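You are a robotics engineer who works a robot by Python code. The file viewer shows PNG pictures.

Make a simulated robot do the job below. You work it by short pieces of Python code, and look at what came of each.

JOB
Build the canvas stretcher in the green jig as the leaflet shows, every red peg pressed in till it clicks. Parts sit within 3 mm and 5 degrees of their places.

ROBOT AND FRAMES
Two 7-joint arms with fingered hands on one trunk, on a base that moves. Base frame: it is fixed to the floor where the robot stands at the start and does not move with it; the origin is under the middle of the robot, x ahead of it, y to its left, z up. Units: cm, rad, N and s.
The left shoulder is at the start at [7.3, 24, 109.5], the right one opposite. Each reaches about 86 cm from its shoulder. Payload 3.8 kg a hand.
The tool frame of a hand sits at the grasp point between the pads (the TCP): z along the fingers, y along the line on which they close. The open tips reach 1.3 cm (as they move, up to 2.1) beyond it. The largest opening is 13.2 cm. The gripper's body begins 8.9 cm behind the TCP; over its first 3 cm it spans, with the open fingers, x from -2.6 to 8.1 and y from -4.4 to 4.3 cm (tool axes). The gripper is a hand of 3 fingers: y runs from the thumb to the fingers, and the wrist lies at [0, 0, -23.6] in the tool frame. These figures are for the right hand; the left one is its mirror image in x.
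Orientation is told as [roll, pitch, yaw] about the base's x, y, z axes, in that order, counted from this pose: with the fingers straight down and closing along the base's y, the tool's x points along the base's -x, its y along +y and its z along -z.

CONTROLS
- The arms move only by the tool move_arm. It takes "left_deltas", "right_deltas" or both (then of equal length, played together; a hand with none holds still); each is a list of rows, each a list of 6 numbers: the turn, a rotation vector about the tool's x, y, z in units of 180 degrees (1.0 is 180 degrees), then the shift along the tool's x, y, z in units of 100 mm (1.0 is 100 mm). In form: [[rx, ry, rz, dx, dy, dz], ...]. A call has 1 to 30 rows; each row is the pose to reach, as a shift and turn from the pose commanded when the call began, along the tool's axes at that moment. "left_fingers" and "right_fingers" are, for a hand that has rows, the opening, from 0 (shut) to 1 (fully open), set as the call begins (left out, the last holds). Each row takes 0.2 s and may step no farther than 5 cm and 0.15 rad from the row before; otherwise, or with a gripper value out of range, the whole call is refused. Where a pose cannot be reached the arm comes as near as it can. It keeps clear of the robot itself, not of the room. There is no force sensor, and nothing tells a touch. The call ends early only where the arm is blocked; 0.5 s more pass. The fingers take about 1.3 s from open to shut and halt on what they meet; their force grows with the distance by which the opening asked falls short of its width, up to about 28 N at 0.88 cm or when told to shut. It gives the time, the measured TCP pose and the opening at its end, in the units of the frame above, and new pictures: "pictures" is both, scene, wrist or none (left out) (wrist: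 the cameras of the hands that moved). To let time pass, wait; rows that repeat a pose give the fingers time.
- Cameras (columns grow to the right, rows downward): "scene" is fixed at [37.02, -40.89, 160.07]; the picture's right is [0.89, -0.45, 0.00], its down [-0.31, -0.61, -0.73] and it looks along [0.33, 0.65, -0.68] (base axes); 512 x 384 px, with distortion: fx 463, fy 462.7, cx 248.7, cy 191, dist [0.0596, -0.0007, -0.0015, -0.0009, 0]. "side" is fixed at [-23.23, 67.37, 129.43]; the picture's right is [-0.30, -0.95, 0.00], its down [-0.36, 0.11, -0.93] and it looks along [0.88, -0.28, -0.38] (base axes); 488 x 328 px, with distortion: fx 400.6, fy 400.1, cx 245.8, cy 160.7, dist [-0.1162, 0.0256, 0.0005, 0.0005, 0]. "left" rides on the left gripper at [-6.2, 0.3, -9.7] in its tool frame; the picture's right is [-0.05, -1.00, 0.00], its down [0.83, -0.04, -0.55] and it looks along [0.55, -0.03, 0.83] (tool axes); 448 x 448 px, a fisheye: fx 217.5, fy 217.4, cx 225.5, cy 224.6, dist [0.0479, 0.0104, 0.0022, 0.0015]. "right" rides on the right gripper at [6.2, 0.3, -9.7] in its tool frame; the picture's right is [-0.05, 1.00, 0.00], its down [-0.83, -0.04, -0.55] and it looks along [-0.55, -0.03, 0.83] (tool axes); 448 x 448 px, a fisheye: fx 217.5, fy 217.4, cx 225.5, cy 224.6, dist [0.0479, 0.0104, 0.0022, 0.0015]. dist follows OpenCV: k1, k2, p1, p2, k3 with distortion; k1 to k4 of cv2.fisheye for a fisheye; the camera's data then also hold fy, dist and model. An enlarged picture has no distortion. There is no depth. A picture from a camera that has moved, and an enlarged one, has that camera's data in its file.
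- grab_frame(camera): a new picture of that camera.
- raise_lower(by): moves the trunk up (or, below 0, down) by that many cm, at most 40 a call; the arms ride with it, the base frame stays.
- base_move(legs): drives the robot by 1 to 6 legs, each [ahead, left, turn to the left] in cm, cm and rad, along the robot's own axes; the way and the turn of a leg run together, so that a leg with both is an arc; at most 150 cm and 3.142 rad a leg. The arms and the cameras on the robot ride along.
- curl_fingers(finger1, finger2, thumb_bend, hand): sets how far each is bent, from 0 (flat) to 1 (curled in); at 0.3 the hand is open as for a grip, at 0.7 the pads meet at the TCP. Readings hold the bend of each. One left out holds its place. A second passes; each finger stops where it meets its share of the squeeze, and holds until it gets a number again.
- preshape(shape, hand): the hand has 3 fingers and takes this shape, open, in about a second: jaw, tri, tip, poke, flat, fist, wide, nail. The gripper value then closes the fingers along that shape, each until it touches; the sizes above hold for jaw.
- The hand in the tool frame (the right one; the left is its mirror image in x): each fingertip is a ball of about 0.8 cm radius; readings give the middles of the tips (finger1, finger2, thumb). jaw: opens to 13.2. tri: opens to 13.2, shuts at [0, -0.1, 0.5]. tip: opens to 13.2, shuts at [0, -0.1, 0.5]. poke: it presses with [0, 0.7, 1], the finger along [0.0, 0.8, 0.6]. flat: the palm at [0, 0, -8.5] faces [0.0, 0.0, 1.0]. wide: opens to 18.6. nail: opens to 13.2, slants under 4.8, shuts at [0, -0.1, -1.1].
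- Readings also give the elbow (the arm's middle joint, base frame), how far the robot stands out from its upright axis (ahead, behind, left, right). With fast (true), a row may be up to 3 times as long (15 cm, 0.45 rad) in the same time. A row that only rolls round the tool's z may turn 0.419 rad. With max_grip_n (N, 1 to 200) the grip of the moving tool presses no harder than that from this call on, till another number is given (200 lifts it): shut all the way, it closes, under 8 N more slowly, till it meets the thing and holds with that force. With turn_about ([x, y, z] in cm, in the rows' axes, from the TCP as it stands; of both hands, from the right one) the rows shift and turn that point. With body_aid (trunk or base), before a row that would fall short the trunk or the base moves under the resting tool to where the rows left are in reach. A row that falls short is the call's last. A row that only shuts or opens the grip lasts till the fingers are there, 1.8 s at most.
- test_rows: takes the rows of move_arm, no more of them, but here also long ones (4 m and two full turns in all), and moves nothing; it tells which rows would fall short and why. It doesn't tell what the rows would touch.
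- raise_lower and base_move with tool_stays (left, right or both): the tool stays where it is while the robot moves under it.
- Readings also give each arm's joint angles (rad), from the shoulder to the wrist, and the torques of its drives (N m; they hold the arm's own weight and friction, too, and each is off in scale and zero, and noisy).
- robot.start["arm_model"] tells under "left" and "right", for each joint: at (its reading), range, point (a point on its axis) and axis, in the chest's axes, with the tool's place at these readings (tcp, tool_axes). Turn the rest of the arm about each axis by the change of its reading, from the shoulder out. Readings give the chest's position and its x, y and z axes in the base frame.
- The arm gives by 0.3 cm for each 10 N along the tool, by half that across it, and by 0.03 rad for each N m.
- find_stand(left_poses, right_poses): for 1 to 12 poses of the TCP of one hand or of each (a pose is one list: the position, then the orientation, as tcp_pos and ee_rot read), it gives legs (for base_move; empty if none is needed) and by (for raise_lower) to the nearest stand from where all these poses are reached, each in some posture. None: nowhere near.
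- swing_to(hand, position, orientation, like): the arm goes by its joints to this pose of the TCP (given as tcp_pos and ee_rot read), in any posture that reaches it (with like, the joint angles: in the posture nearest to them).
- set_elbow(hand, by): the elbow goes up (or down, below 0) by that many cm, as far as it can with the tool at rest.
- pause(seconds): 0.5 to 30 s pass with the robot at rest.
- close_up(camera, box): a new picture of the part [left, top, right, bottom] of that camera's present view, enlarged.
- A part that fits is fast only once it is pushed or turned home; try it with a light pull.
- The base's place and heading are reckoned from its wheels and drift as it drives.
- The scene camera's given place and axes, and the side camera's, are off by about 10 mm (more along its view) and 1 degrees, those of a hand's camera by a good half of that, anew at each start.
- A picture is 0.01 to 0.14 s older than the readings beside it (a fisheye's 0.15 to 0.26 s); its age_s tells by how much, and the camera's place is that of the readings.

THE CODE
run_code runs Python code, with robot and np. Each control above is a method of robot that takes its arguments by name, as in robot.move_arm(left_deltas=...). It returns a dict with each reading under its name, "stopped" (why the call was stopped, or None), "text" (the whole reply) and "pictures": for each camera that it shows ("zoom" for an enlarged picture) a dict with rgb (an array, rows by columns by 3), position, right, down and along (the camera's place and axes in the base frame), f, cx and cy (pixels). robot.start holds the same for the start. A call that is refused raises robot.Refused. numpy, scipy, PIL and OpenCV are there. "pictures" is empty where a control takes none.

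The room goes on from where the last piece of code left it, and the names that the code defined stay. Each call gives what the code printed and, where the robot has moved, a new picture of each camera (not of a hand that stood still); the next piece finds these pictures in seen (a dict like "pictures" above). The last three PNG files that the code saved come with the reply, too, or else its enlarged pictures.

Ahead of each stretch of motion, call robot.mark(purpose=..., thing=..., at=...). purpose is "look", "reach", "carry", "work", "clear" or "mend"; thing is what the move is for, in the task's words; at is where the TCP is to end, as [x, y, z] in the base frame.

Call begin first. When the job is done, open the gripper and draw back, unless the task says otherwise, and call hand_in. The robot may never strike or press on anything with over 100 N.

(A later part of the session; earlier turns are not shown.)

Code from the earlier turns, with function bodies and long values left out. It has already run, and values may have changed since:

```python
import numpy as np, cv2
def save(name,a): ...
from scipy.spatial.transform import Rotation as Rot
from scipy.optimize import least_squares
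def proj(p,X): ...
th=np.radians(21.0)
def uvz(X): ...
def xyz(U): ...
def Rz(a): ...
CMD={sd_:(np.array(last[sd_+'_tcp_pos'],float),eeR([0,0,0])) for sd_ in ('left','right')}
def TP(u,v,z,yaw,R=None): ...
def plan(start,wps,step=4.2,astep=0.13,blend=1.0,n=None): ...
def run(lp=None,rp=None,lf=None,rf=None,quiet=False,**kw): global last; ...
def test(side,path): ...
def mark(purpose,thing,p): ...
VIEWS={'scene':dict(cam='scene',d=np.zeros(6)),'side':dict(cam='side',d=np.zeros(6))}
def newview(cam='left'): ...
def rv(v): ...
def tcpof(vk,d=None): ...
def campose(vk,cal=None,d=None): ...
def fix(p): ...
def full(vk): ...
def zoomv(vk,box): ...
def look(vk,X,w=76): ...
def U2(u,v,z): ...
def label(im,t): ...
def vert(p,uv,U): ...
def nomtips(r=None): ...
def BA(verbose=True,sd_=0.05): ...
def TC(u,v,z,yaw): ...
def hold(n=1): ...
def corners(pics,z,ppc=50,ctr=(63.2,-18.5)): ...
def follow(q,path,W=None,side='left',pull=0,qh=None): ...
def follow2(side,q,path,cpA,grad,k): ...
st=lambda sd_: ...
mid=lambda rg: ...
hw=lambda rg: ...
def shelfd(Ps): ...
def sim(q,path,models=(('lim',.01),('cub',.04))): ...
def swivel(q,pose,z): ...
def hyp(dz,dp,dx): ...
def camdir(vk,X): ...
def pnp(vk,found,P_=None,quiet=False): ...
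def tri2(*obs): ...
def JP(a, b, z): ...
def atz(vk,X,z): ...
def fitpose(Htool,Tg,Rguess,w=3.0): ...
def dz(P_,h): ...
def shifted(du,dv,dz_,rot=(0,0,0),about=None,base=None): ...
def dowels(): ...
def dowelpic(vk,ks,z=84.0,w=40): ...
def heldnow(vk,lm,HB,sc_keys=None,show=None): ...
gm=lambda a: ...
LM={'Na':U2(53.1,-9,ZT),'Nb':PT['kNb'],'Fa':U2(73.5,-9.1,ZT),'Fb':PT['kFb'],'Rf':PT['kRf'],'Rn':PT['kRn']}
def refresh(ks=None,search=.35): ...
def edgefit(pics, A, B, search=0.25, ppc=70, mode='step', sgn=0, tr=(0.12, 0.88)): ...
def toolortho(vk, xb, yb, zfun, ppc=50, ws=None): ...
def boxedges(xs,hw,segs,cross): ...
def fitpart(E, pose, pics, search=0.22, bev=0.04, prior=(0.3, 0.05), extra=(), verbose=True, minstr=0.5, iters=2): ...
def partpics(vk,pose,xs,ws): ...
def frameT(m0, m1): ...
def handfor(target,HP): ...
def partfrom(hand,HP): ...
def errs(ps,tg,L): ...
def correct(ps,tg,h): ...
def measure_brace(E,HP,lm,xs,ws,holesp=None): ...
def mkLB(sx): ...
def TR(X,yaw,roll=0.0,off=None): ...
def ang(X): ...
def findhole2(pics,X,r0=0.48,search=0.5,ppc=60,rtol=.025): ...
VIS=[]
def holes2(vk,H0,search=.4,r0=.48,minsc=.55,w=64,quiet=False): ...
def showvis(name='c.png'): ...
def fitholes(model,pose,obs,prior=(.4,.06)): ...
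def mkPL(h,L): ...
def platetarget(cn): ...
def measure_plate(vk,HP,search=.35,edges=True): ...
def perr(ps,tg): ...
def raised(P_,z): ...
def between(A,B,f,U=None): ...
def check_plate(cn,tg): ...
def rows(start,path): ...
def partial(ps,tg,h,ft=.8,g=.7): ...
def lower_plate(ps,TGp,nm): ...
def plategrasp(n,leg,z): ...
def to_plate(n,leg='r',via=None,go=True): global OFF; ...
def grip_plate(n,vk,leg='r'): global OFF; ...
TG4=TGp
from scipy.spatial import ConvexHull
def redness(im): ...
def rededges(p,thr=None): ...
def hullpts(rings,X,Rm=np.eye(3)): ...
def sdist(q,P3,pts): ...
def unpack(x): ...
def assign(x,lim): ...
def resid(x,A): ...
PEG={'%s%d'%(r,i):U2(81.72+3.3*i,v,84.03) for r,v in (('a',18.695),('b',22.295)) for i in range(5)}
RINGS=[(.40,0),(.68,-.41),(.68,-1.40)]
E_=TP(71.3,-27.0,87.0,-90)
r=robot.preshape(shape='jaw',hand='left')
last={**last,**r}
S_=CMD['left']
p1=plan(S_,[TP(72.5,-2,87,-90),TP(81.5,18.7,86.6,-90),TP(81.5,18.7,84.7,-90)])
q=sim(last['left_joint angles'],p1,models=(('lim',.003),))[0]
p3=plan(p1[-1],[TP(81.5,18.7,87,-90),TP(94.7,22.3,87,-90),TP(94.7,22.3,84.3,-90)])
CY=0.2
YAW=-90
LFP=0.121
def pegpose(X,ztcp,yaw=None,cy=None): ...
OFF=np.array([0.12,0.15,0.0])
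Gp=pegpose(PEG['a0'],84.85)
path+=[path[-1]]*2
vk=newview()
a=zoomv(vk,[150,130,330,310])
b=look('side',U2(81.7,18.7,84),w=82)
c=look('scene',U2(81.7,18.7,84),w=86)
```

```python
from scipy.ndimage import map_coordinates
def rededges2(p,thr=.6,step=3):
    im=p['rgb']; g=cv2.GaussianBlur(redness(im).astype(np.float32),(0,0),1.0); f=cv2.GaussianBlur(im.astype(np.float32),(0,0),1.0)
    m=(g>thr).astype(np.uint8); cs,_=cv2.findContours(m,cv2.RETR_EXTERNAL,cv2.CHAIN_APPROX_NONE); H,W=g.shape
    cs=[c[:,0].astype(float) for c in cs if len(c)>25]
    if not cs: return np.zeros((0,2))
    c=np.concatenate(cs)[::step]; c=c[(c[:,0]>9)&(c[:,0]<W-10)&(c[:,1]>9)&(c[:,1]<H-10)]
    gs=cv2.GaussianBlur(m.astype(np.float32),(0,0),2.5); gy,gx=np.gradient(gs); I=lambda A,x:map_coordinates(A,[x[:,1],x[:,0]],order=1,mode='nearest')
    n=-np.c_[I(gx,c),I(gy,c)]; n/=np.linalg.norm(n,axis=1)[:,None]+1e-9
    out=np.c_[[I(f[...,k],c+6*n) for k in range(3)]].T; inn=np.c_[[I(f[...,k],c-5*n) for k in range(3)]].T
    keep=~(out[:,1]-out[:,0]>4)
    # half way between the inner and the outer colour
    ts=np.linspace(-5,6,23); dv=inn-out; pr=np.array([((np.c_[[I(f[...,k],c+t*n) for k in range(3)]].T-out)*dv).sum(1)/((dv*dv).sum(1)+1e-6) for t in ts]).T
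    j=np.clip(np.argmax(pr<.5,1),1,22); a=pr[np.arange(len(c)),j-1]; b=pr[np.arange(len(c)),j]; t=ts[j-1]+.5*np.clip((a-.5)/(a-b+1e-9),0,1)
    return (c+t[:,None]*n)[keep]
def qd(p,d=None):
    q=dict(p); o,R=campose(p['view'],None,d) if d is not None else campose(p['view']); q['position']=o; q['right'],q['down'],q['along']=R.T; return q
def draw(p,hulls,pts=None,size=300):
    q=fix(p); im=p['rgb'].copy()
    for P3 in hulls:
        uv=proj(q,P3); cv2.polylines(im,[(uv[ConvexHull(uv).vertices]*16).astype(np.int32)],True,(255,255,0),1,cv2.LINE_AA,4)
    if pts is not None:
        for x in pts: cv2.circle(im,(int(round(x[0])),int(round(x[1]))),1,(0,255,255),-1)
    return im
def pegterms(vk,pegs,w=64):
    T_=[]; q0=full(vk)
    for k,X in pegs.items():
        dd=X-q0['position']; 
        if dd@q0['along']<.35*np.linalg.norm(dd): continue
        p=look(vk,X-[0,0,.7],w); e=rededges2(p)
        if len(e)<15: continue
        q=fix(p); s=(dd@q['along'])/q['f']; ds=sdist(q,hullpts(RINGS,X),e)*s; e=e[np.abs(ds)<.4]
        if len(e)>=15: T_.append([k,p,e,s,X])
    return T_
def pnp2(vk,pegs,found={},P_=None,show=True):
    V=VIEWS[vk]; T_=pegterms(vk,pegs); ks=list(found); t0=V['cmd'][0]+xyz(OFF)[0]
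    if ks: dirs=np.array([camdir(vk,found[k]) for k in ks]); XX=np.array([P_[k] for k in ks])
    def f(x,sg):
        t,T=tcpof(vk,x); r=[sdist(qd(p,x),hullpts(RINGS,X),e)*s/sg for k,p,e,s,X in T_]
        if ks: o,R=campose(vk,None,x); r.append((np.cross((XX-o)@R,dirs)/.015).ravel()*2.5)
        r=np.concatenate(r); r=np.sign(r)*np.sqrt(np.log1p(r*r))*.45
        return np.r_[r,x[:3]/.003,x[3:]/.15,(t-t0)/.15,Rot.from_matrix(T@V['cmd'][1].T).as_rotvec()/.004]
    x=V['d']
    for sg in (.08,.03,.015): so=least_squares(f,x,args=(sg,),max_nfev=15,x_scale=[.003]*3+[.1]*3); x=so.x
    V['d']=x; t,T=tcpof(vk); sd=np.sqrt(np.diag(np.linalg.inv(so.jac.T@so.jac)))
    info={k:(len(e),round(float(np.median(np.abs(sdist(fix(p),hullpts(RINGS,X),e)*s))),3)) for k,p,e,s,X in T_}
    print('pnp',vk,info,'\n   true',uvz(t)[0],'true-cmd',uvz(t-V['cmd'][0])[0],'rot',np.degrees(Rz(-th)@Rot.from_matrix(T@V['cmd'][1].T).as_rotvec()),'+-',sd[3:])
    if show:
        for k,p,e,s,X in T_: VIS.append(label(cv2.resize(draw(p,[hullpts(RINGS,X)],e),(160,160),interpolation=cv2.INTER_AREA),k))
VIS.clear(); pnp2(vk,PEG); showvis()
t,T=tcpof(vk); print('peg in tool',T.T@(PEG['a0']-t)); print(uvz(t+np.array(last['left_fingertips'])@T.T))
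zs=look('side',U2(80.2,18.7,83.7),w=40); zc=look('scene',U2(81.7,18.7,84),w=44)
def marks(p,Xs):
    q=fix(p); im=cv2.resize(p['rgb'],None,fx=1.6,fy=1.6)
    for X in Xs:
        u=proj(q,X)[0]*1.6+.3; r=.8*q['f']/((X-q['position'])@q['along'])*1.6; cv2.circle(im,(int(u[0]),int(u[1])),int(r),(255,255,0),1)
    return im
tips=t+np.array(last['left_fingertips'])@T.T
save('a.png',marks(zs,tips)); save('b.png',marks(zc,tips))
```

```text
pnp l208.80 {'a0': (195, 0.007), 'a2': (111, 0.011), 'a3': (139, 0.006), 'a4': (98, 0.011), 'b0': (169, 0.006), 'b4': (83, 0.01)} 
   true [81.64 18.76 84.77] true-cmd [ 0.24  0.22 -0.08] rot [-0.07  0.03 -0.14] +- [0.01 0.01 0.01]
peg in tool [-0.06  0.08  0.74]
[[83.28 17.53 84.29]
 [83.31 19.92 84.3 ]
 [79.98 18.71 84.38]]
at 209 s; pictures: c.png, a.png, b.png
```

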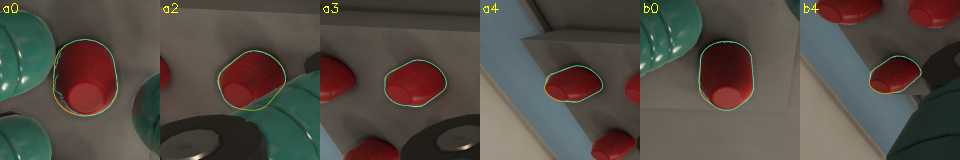

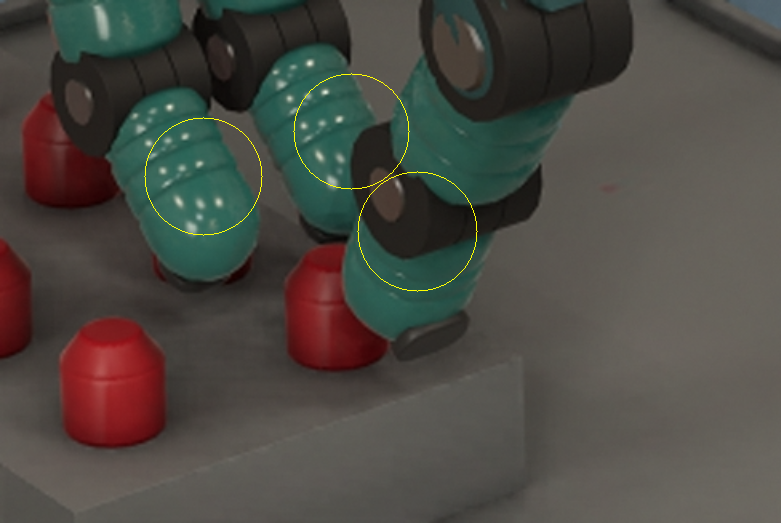

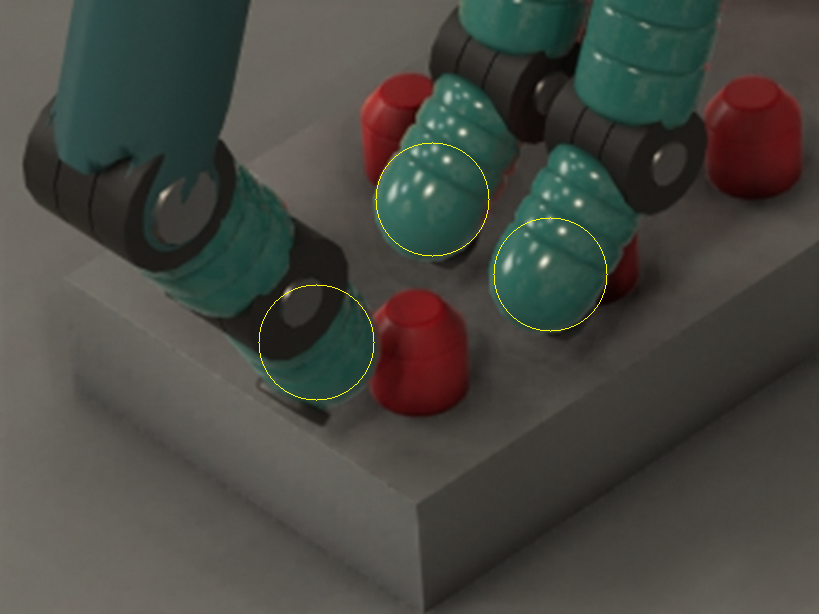

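```python
ZG=84.19
def close_on(k,vk,cy=CY,cx=-.03,zg=None):
    t,T=tcpof(vk); want=np.r_[PEG[k][:2],zg or ZG]-CMD['left'][1]@[cx,cy,0]; d=want-t; print('  shift',uvz(d)[0])
    d[:2]*=.85; Gp=(CMD['left'][0]+d,CMD['left'][1])
    run([between(CMD['left'],Gp,.65),Gp],quiet=True)
    run(hold(4),lf=0,max_grip_n=16); print(last['left_fingertips'])
    return newview()
vk=close_on('a0',vk)
VIS.clear(); pnp2(vk,{k:X for k,X in PEG.items() if k!='a0'}); showvis()
t,T=tcpof(vk); print('peg in tool',T.T@(PEG['a0']-t)); tips=t+np.array(last['left_fingertips'])@T.T; print(uvz(tips))
zs=look('side',U2(81.2,18.7,83.2),w=40); zc=look('scene',U2(81.7,18.7,84),w=44); zh=look(vk,PEG['a0'],w=80)
hp=[hullpts(RINGS,PEG['a0'])]
save('a.png',np.hstack([cv2.resize(zs['rgb'],(670,450)),cv2.resize(draw(zc,hp),(600,450)),cv2.resize(draw(zh,hp),(450,450))]))
```

```text
shift [-0.12 -0.04 -0.58]
t211.2 left uvz [81.28 18.54 84.33] rpy [ -0.11  -0.23 -90.1 ] cmd-meas [ 0.01 -0.03 -0.06] open 0.19 elbow [ 61.  40. 110.] q [ 1.65  1.74 -1.12  1.84 -1.39  1.48 -2.25] chest [26.42, 5.81, 104.0] stopped None
[[-1.23, 0.67, 0.46], [1.14, 0.93, 0.65], [0.04, -0.91, 0.46]]
pnp l211.20 {'a2': (162, 0.014), 'a3': (143, 0.007), 'a4': (102, 0.01), 'b0': (174, 0.008), 'b3': (60, 0.009), 'b4': (75, 0.009)} 
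   true [81.45 18.63 84.19] true-cmd [ 0.15  0.12 -0.07] rot [-0.1  -0.04 -0.18] +- [0.01 0.01 0.01]
peg in tool [0.07 0.27 0.16]
[[82.12 17.4  83.74]
 [82.39 19.77 83.54]
 [80.54 18.67 83.73]]
at 211 s; pictures: scene, left, side, c.png, a.png
```

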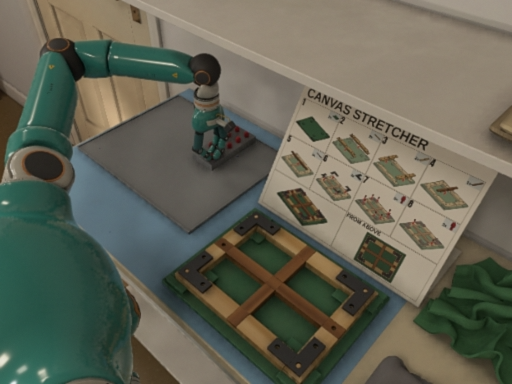

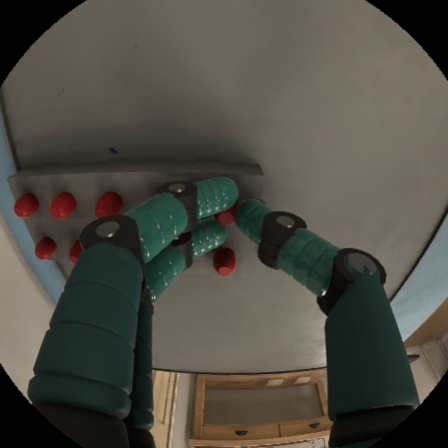

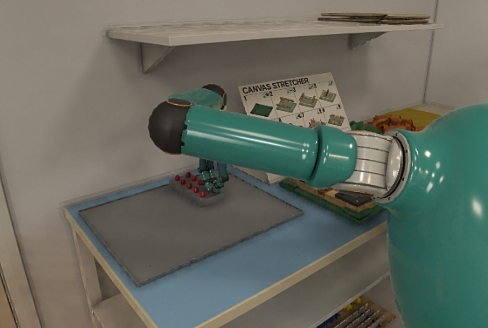

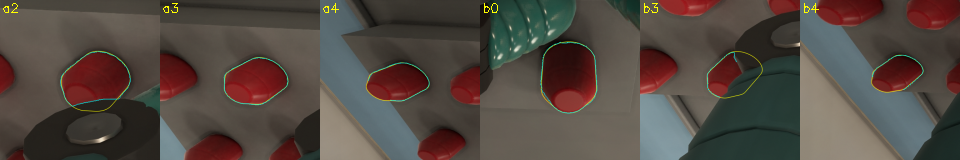

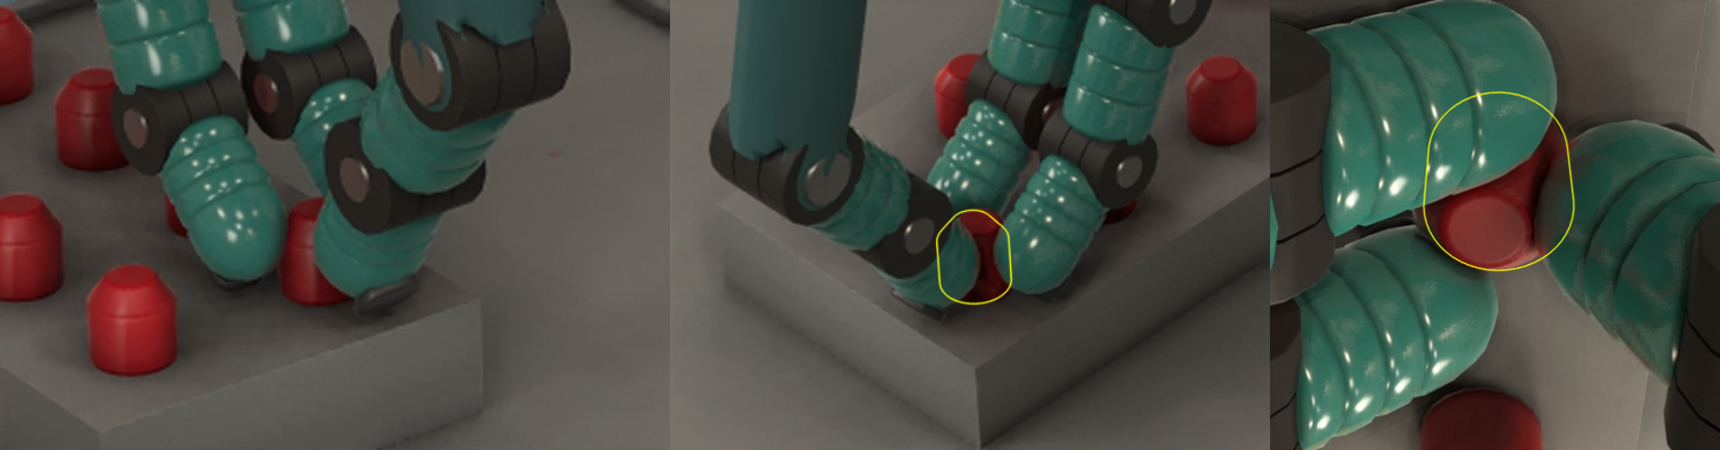

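```python
Gp=CMD['left']; Gp=shifted(.06,.05,0)
mark('carry','red peg 1',dz(Gp,2.8))
run([dz(Gp,h) for h in (.3,.9,1.6,2.3,2.8)]); print(last['left_fingertips'])
vk=newview(); VIS.clear(); pnp2(vk,{k:X for k,X in PEG.items() if k!='a0'},show=False)
t,T=tcpof(vk); Xp=t+T@[.05,.35,.16]
zs=look('side',Xp-[0,0,2],w=50); zc=look('scene',Xp-[0,0,1.5],w=50); zh=look(vk,Xp-[0,0,1],w=80)
hp=[hullpts(RINGS,Xp),hullpts([(.4,-1.4),(.4,-3.1)],Xp)]
save('a.png',np.hstack([cv2.resize(zs['rgb'],(670,450)),cv2.resize(draw(zc,hp),(600,450)),cv2.resize(draw(zh,hp),(450,450))]))
```

```text
t212.7 left uvz [81.49 18.73 87.11] rpy [ -0.11  -0.11 -90.16] cmd-meas [-0.13 -0.17 -0.04] open 0.0 elbow [ 60.  40. 110.] q [ 1.69  1.75 -1.08  1.82 -1.36  1.55 -2.26] chest [26.43, 5.82, 104.0] stopped None
[[-1.21, 0.3, 0.24], [1.19, 0.31, 0.32], [-0.04, -0.28, 0.19]]
pnp l212.70 {'a1': (105, 0.013), 'a2': (137, 0.008), 'a3': (124, 0.005), 'a4': (94, 0.007), 'b3': (78, 0.021), 'b4': (91, 0.009)} 
   true [81.57 18.79 87.  ] true-cmd [ 0.21  0.22 -0.06] rot [-0.1  -0.01 -0.16] +- [0.01 0.01 0.02]
at 213 s; pictures: scene, left, side, a.png
```

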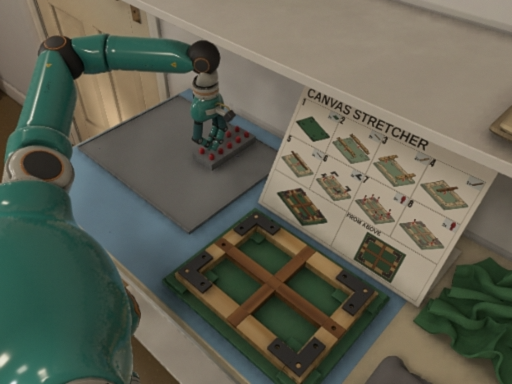

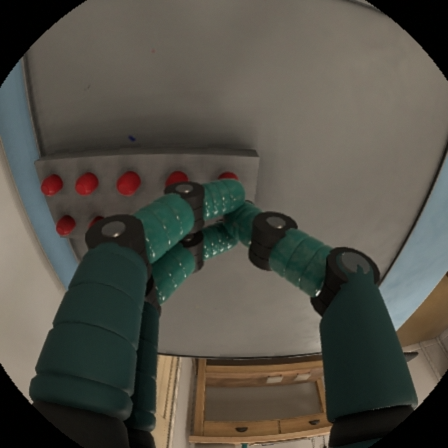

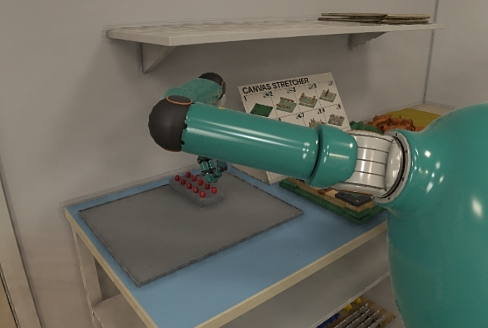

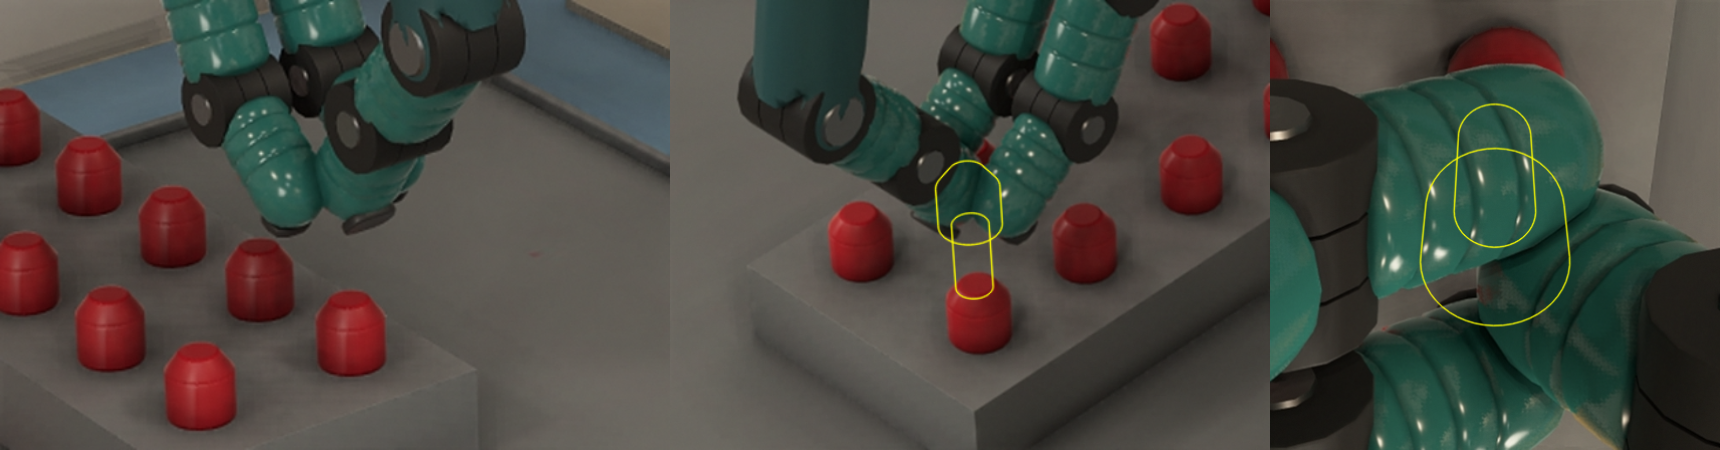

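```python
OFF=np.array([0.19,0.19,-0.06]); CY=.31
Gp=TR(np.r_[PEG['a0'][:2],84.0],YAW,1.0); Gp=(Gp[0]-Gp[1]@[0,CY,0],Gp[1])
mark('mend','red peg 1 (grip anew)',Gp)
path=plan(CMD['left'],[Gp],n=6)+[Gp]
run(path,lf=LFP,max_grip_n=6); print(last['left_fingertips'])
vk=newview(); VIS.clear(); pnp2(vk,PEG); showvis()
t,T=tcpof(vk); print('peg in tool',T.T@(PEG['a0']-t)); tips=t+np.array(last['left_fingertips'])@T.T; print(uvz(tips))
zs=look('side',U2(81.2,18.7,82.9),w=40); zc=look('scene',U2(81.7,18.7,83.5),w=44); zh=look(vk,PEG['a0'],w=80)
hp=[hullpts(RINGS,PEG['a0'])]
save('a.png',np.hstack([cv2.resize(zs['rgb'],(670,450)),cv2.resize(draw(zc,hp),(600,450)),cv2.resize(draw(zh,hp),(450,450))]))
```

```text
t214.4 left uvz [81.28 18.63 84.04] rpy [  0.74  -0.23 -89.98] cmd-meas [-0.06 -0.12  0.01] open 1.55 elbow [ 61.  40. 110.] q [ 1.63  1.75 -1.1   1.86 -1.4   1.46 -2.24] chest [26.42, 5.82, 104.0] stopped None
[[-1.23, 1.66, 0.52], [1.19, 1.59, 0.47], [-0.06, -1.71, 0.37]]
pnp l214.40 {'a0': (190, 0.033), 'a2': (124, 0.013), 'a3': (144, 0.007), 'a4': (102, 0.009), 'b0': (176, 0.008), 'b1': (39, 0.026), 'b4': (76, 0.009)} 
   true [81.34 18.71 84.  ] true-cmd [ 0.12  0.21 -0.06] rot [-0.28  0.15 -0.3 ] +- [0.01 0.01 0.01]
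peg in tool [-0.02  0.38 -0.03]
[[83.   17.47 83.51]
 [82.94 19.89 83.54]
 [79.63 18.66 83.6 ]]
at 214 s; pictures: scene, left, side, c.png, a.png
```

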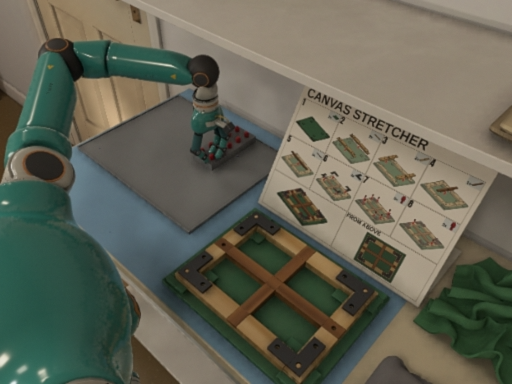

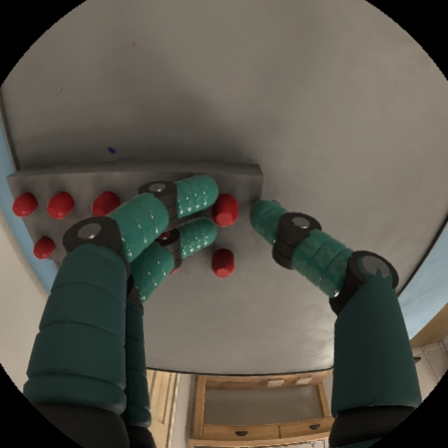

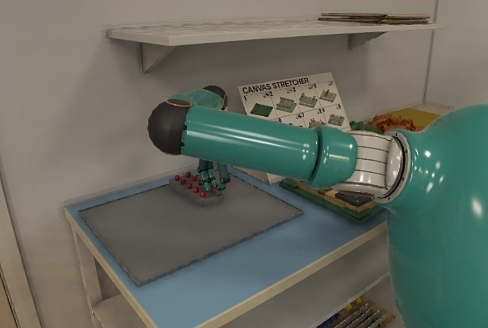

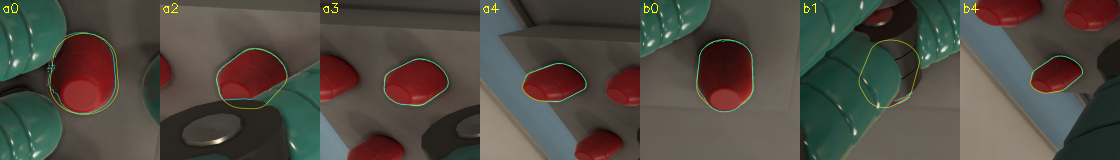

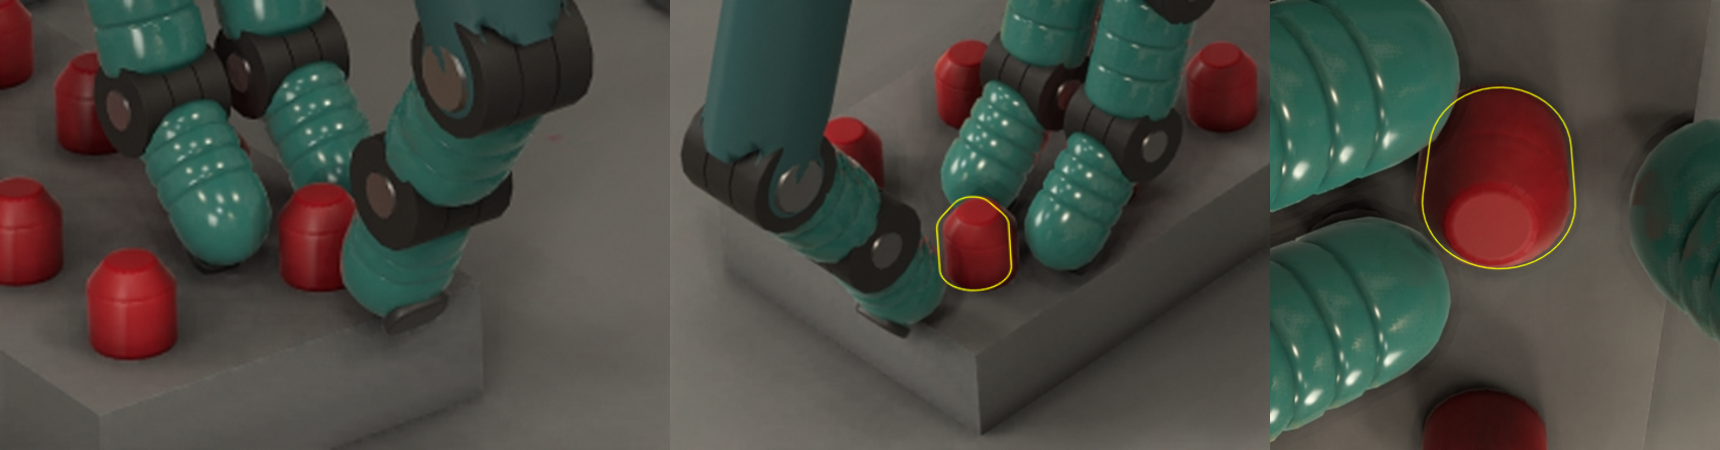

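```python
LFG=0.25/13.2
Gp=shifted(.07,0,0)
run([Gp]*5,lf=LFG,max_grip_n=6); print(last['left_fingertips'])
vk=newview(); VIS.clear(); pnp2(vk,{k:X for k,X in PEG.items() if k!='a0'},show=False)
t,T=tcpof(vk); print('peg in tool',T.T@(PEG['a0']-t)); tips=t+np.array(last['left_fingertips'])@T.T; print(uvz(tips))
zs=look('side',U2(81.2,18.7,82.9),w=40); zc=look('scene',U2(81.7,18.7,83.5),w=44); zh=look(vk,PEG['a0'],w=80)
hp=[hullpts(RINGS,PEG['a0'])]
save('a.png',np.hstack([cv2.resize(zs['rgb'],(670,450)),cv2.resize(draw(zc,hp),(600,450)),cv2.resize(draw(zh,hp),(450,450))]))
```

```text
t216.1 left uvz [81.47 18.63 84.07] rpy [  1.03   0.06 -90.1 ] cmd-meas [-0.18 -0.13 -0.02] open 0.42 elbow [ 61.  40. 110.] q [ 1.63  1.74 -1.1   1.86 -1.41  1.47 -2.23] chest [26.43, 5.82, 104.0] stopped None
[[-1.24, 0.91, 0.44], [1.18, 1.02, 0.56], [-0.01, -0.84, 0.25]]
pnp l216.10 {'a2': (164, 0.015), 'a3': (144, 0.007), 'a4': (100, 0.01), 'b0': (176, 0.008), 'b3': (52, 0.008), 'b4': (77, 0.008)} 
   true [81.42 18.66 83.99] true-cmd [ 0.13  0.15 -0.06] rot [ 0.16 -0.22 -0.19] +- [0.01 0.01 0.01]
peg in tool [ 0.04  0.3  -0.03]
[[82.33 17.41 83.57]
 [82.45 19.83 83.46]
 [80.58 18.65 83.73]]
at 216 s; pictures: scene, left, side, a.png
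```

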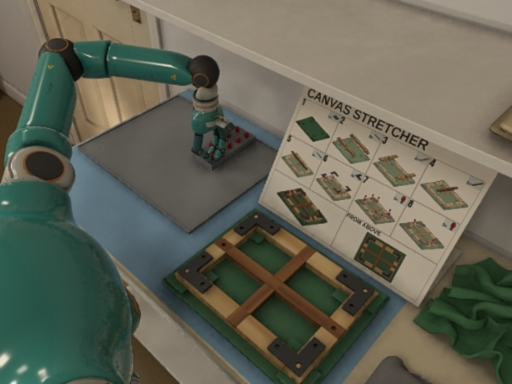

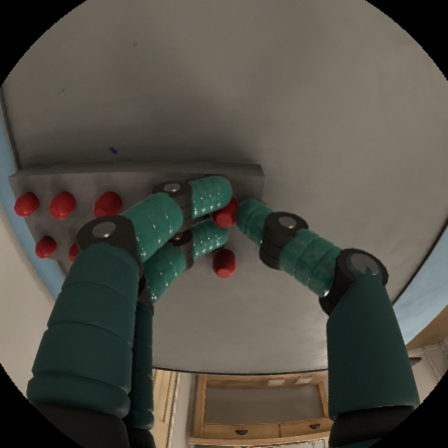

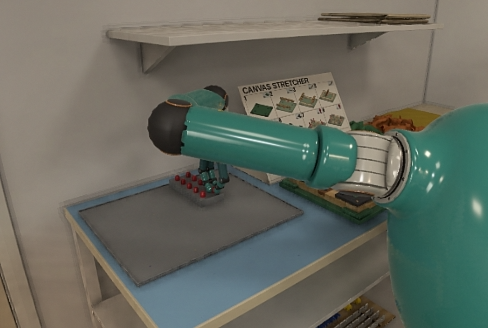

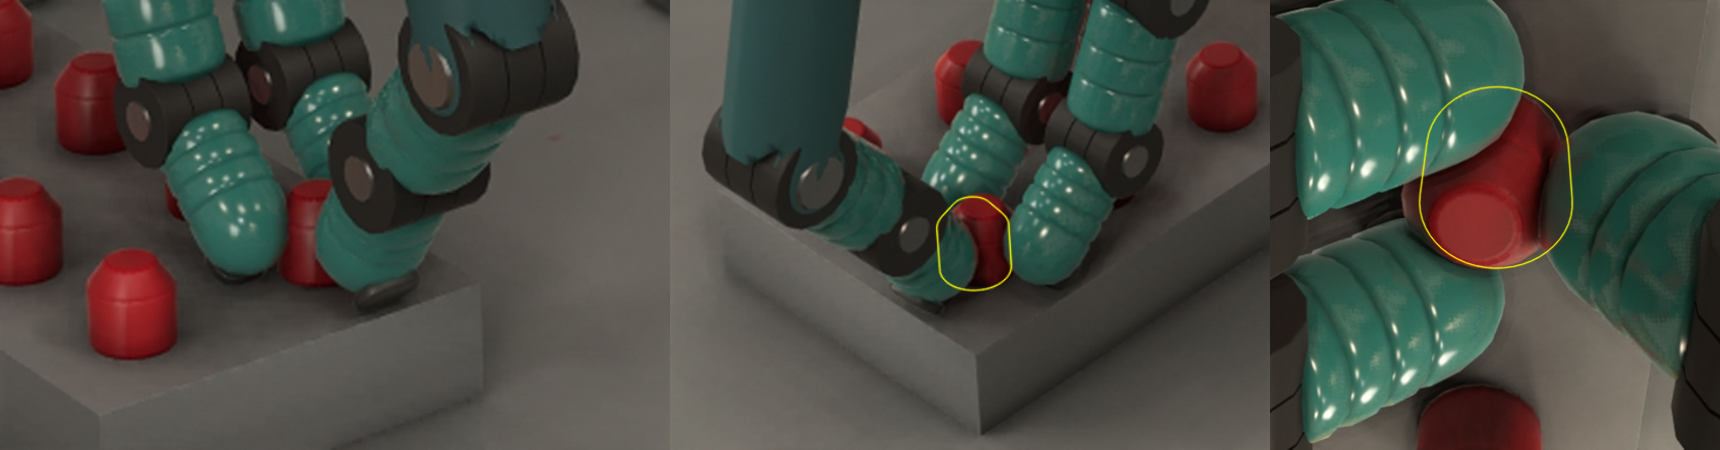

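```python
Gp=shifted(.02,.03,0)
mark('carry','red peg 1',dz(Gp,2.8))
run([dz(Gp,h) for h in (.3,.8,1.5,2.2,2.8)]); print(last['left_fingertips'])
vk=newview(); VIS.clear(); pnp2(vk,{k:X for k,X in PEG.items() if k!='a0'},show=False)
t,T=tcpof(vk); Xp=t+T@[.04,.45,-.03]
zs=look('side',Xp-[0,0,2],w=50); zc=look('scene',Xp-[0,0,1.5],w=50); zh=look(vk,Xp-[0,0,1],w=80)
hp=[hullpts(RINGS,Xp),hullpts([(.4,-1.4),(.4,-3.1)],Xp)]
save('a.png',np.hstack([cv2.resize(zs['rgb'],(670,450)),cv2.resize(draw(zc,hp),(600,450)),cv2.resize(draw(zh,hp),(450,450))]))
```

```text
t217.5 left uvz [81.39 18.56 86.81] rpy [  1.03   0.06 -90.1 ] cmd-meas [-0.08 -0.02  0.04] open 0.42 elbow [ 60.  40. 110.] q [ 1.67  1.75 -1.06  1.85 -1.38  1.54 -2.24] chest [26.43, 5.82, 104.0] stopped None
[[-1.24, 0.91, 0.44], [1.18, 1.02, 0.56], [-0.01, -0.84, 0.25]]
pnp l217.50 {'a1': (105, 0.026), 'a2': (138, 0.006), 'a3': (125, 0.005), 'a4': (92, 0.008), 'b0': (91, 0.005), 'b4': (90, 0.009)} 
   true [81.46 18.69 86.71] true-cmd [ 0.15  0.15 -0.15] rot [ 0.17 -0.19 -0.12] +- [0.01 0.01 0.01]
at 218 s; pictures: scene, left, side, a.png
```

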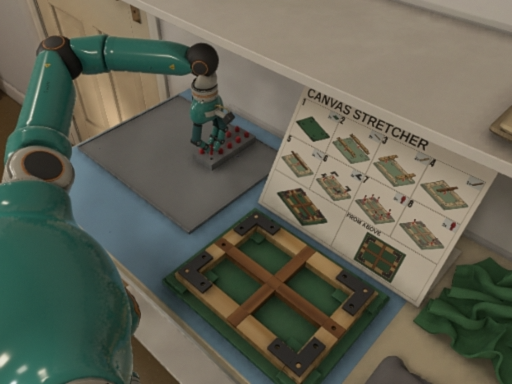

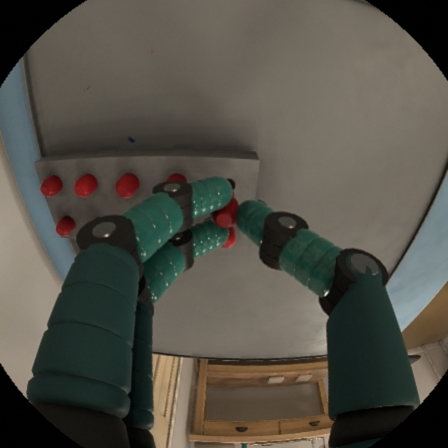

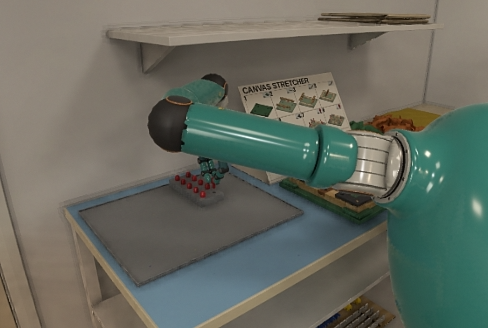

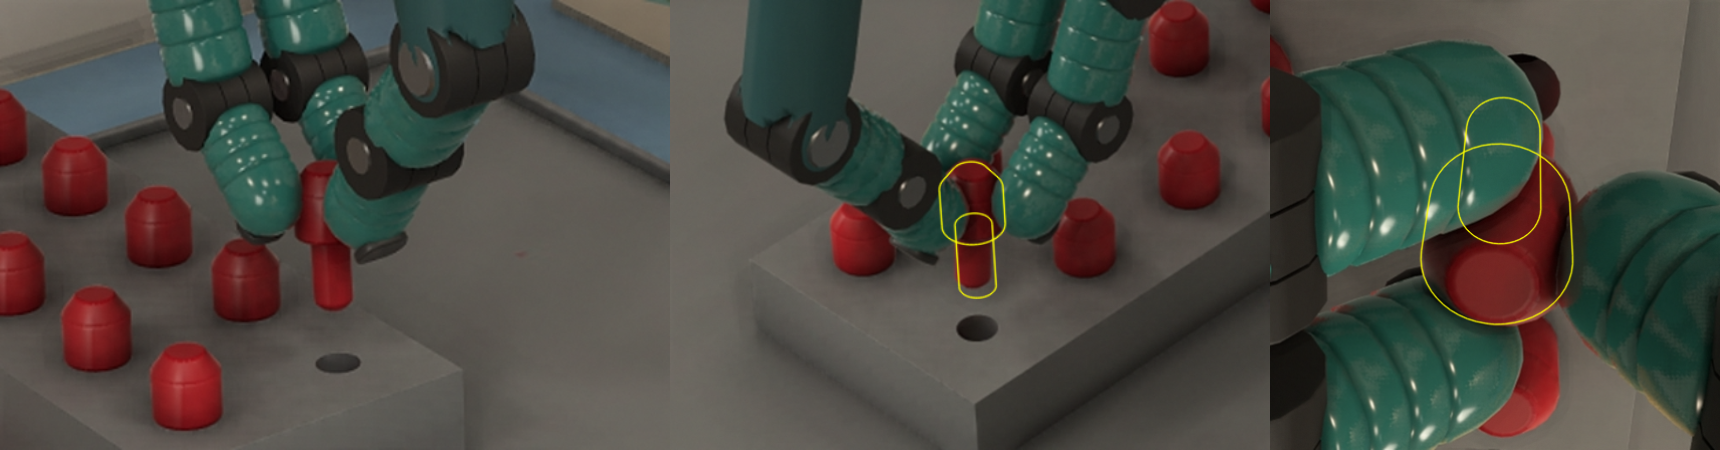

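```python
def localshift(p,pegs):
    # shift of a fixed camera's picture (px of the zoom) against known pegs
    e=rededges2(p,step=1); q=fix(p); H_=[hullpts(RINGS,X) for X in pegs]
    def f(s,sg):
        d=np.min([sdist(q,h,e-s) for h in H_],0)/sg; return np.sign(d)*np.sqrt(np.log1p(d*d))
    best=min(((np.sum(f(np.array([a,b]),4.)**2),a,b) for a in range(-16,17,8) for b in range(-16,81,8)))
    s=np.array(best[1:],float)
    for sg in (3.,1.): s=least_squares(f,s,args=(sg,)).x
    p=dict(p); p['cx']+=s[0]; p['cy']+=s[1]; print('  shift',p['view'],s.round(1),'px; per cm',round(q['f']/((pegs[0]-q['position'])@q['along']),1)); return p
SH=dict(L=1.5,r=.385,ch=.08)
def peghulls(X,Rm,sh=None):
    sh=sh or SH; return [hullpts(RINGS,X,Rm),hullpts([(sh['r'],-1.3),(sh['r'],-1.4-sh['L']+sh['ch']),(sh['r']-sh['ch'],-1.4-sh['L'])],X,Rm)]
def pegtip(X,Rm): return X+Rm@[0,0,-1.4-SH['L']]
def fitpeg(pics,X0,R0_=np.eye(3),shape=False,prior=(.3,.08),others=(),gate=.35,quiet=False,sigs=(.08,.035,.018)):
    T_=[]
    for p in pics:
        e=rededges2(p,step=2); q=fix(p); s=((X0-q['position'])@q['along'])/q['f']
        if len(e)==0: T_.append((p,q,e,s)); continue
        d=np.min([sdist(q,h,e) for h in peghulls(X0,R0_)],0)*s; ok=np.abs(d)<gate
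        for Xo in others:
            if np.linalg.norm(proj(q,Xo)[0]-proj(q,X0)[0])*s<5 and (Xo-q['position'])@q['along']>1: ok&=~(sdist(q,hullpts(RINGS,Xo),e)*s<.06)
        T_.append((p,q,e[ok],s))
    def un(x): return X0+x[:3],rv([x[3],x[4],0])@R0_,(dict(L=x[5],r=x[6],ch=x[7]) if shape else SH)
    def f(x,sg):
        hs=peghulls(*un(x)); r=np.concatenate([np.min([sdist(q,h,e) for h in hs],0)*s/sg for p,q,e,s in T_ if len(e)])
        return np.r_[np.sign(r)*np.sqrt(np.log1p(r*r))*.45,x[:3]/prior[0],x[3:5]/prior[1]]
    x=np.r_[np.zeros(5),[SH['L'],SH['r'],SH['ch']] if shape else []]
    for sg in sigs: so=least_squares(f,x,args=(sg,),max_nfev=25); x=so.x
    X,Rm,sh=un(x); C=np.linalg.inv(so.jac.T@so.jac); sd=np.sqrt(np.diag(C)); ax=Rz(-th)@Rm[:,2]
    if not quiet: print('peg top',uvz(X)[0],'tip',uvz(pegtip(X,Rm))[0],'lean(u,v) deg',np.degrees(ax[:2]).round(1),'+-',sd[:3],np.degrees(sd[3:5]).round(1),'n',[len(t_[2]) for t_ in T_],sh if shape else '')
    for p,q,e,s in T_:
        im=draw(p,peghulls(X,Rm,sh),e); VIS2.append(cv2.resize(im,(int(400*im.shape[1]/im.shape[0]),400)))
    return X,Rm
VIS2=[]
def showv2(n='a.png'): save(n,np.hstack(VIS2)); VIS2.clear()
oth=[PEG[k] for k in PEG if k!='a0']
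zs2=localshift(zs,[PEG[k] for k in ('b0','b1','b2','a1','a2','a3')]); zc2=localshift(zc,[PEG[k] for k in ('a1','a2','b0')])
X,Rm=fitpeg([zs2,zc2,zh],Xp,shape=True,others=oth[:0]); showv2(); print('in tool',T.T@(X-t),T.T@(pegtip(X,Rm)-t))
```

```text
shift side [-5.6 23.5] px; per cm 37.3
  shift scene [1.8 1. ] px; per cm 38.8
peg top [81.98 18.69 86.86] tip [81.74 18.75 83.97] lean(u,v) deg [ 4.8 -1.2] +- [0.02 0.02 0.02] [0.6 0.4] n [67, 60, 177] {'L': np.float64(1.469272634983965), 'r': np.float64(0.378905663286937), 'ch': np.float64(0.02000883515414104)}
in tool [-0.    0.53 -0.14] [0.05 0.22 2.75]
at 218 s; pictures: a.png
```

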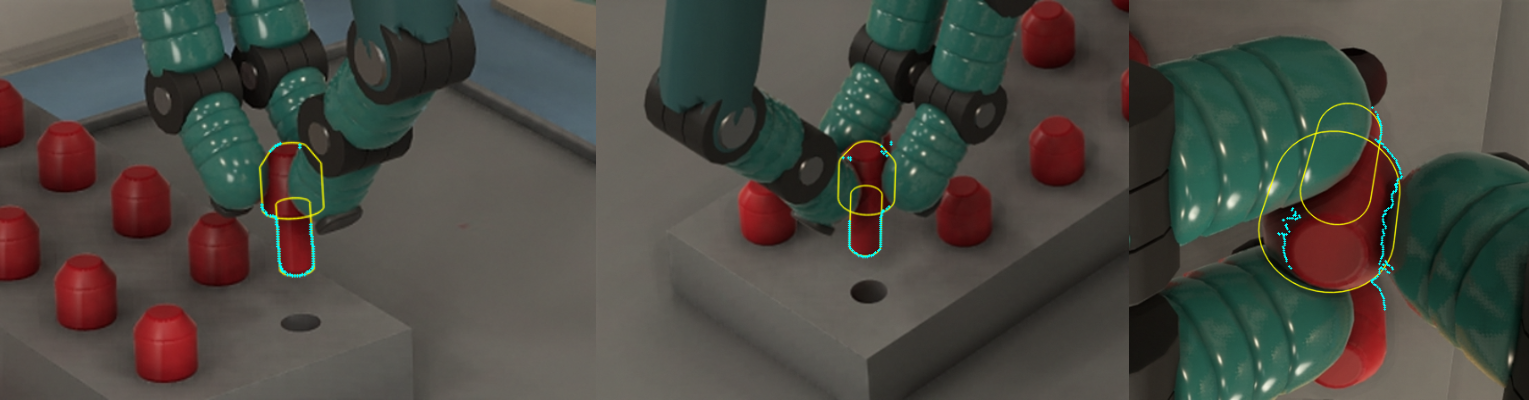

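```python
SH=dict(L=1.49,r=.38,ch=.05)
BAR={'NRf':'Nb','NRr':'Rn','FRf':'Rf','FRr':'Fb','FLf':'Fa','FLr':'Lf','NLf':'Ln','NLr':'Na','Lm':'Lm','Rm':'Rm'}
def holeat(h): return np.r_[(.6*LM[h]+.4*LM[BAR[h]])[:2],LM[h][2]]
def minrot(a,b):
    c=np.cross(a,b); n=np.linalg.norm(c); return rv(c/n*np.arctan2(n,a@b)) if n>1e-9 else np.eye(3)
def inhand(vk,X,Rm):
    t,T=tcpof(vk); return (T.T@(X-t),T.T@Rm)
def hand_tip(Xtip,HPp,R=None,off=None):
    R=TR([0,0,0],YAW)[1] if R is None else R; R=minrot(R@HPp[1][:,2],np.array([0,0,1.]))@R
    return (Xtip-R@pegtip(*HPp)-xyz(OFF if off is None else off)[0],R)
HPp=inhand(vk,X,Rm); print(HPp[0],pegtip(*HPp))
def carry(h,n,via,hv=.45,zc=88.0):
    global OFF
    OFF=np.array([.08,.06,0.02]); S_=CMD['left']; H=hand_tip(holeat(h)+[0,0,hv],HPp)
    wp=[between(S_,H,(i+1)/(len(via)+1),(u,v,zc)) for i,(u,v) in enumerate(via)]+[raised(H,max(H[0][2]+.5,zc-.2)),H]
    path=plan(S_,wp,blend=1.2,step=4.0); path+=[path[-1]]*2
    sim(last['left_joint angles'],path,models=(('cub',.04),)); tt=test('left',path); print(tt,len(path),uvz(H[0])[0])
    if 'every row' not in tt: raise RuntimeError('reach')
    mark('carry','red peg %d'%n,dz(H,-1.5-hv)); run(path); print(last['left_fingertips'])
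carry('NRf',1,[(74,9),(62,-12)])
vk=newview(); VIS.clear()
ks=['NRc','NRr','NLf','NLr','Lm','Rm','FLf','FLr','FRf','FRr']
found=holes2(vk,{k:LM[k] for k in ks if k!='NRc'},.5,.47,.6); showvis()
t,T=tcpof(vk); Xp,Rp=partfrom((t,T),HPp); hp=peghulls(Xp,Rp)
zc=look('scene',Xp-[0,0,2],w=50); zh=look(vk,Xp-[0,0,1.5],w=80); kr=newview('right'); zr=look(kr,Xp-[0,0,2],w=70)
save('a.png',np.hstack([cv2.resize(draw(zr,hp),(450,450)),cv2.resize(draw(zc,hp),(600,450)),cv2.resize(draw(zh,hp),(450,450))]))
```

```text
[-0.    0.53 -0.14] [0.05 0.23 2.74]
   cub min dist 10.5 at row 3/18 elbow [ 64.  37. 110.] end elbow [ 66.  -2. 111.] q [ 2.28  0.35 -1.31  1.7  -1.49  1.6  -0.92]
every row is in reach
left  18 [ 52.44 -28.16  87.21]
t221.4 left uvz [ 52.49 -27.93  87.25] rpy [  5.9   -1.2  -89.87] cmd-meas [-0.05 -0.23 -0.04] open 0.4 elbow [ 66.  -2. 110.] q [ 2.27  0.35 -1.27  1.71 -1.51  1.64 -0.92] chest [26.36, 5.83, 103.55] stopped None
[[-1.24, 0.91, 0.44], [1.22, 0.83, 0.48], [-0.01, -0.84, 0.25]]
l221.40 NRr [ 57.7  -32.79  84.08] d [-0.04  0.01] r0.477 e0.003 s0.72 
l221.40 NLf [57.79 -4.29 84.08] d [0.01 0.07] r0.470 e0.007 s0.94 
l221.40 NLr [53.05 -8.97 84.08] d [-0.02  0.08] r0.487 e0.008 s0.96 
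l221.40 Lm [62.75 -3.89 83.28] d [-0.49  0.57] r0.460 e0.012 s0.36 BAD
l221.40 Rm [ 63.14 -32.89  83.28] d [-0.04  0.01] r0.458 e0.003 s0.81 
l221.40 FLf [73.84 -9.37 84.08] d [ 0.41 -0.14] r0.440 e0.016 s0.37 BAD
l221.40 FLr [68.28 -4.85 84.08] d [-0.44 -0.31] r0.447 e0.011 s0.40 BAD
l221.40 FRf [ 68.71 -32.88  84.08] d [-0.04 -0.01] r0.462 e0.004 s0.95 
l221.40 FRr [ 73.4  -28.17  84.08] d [-0.04 -0.02] r0.457 e0.004 s0.88
at 221 s; pictures: scene, left, side, c.png, a.png
```

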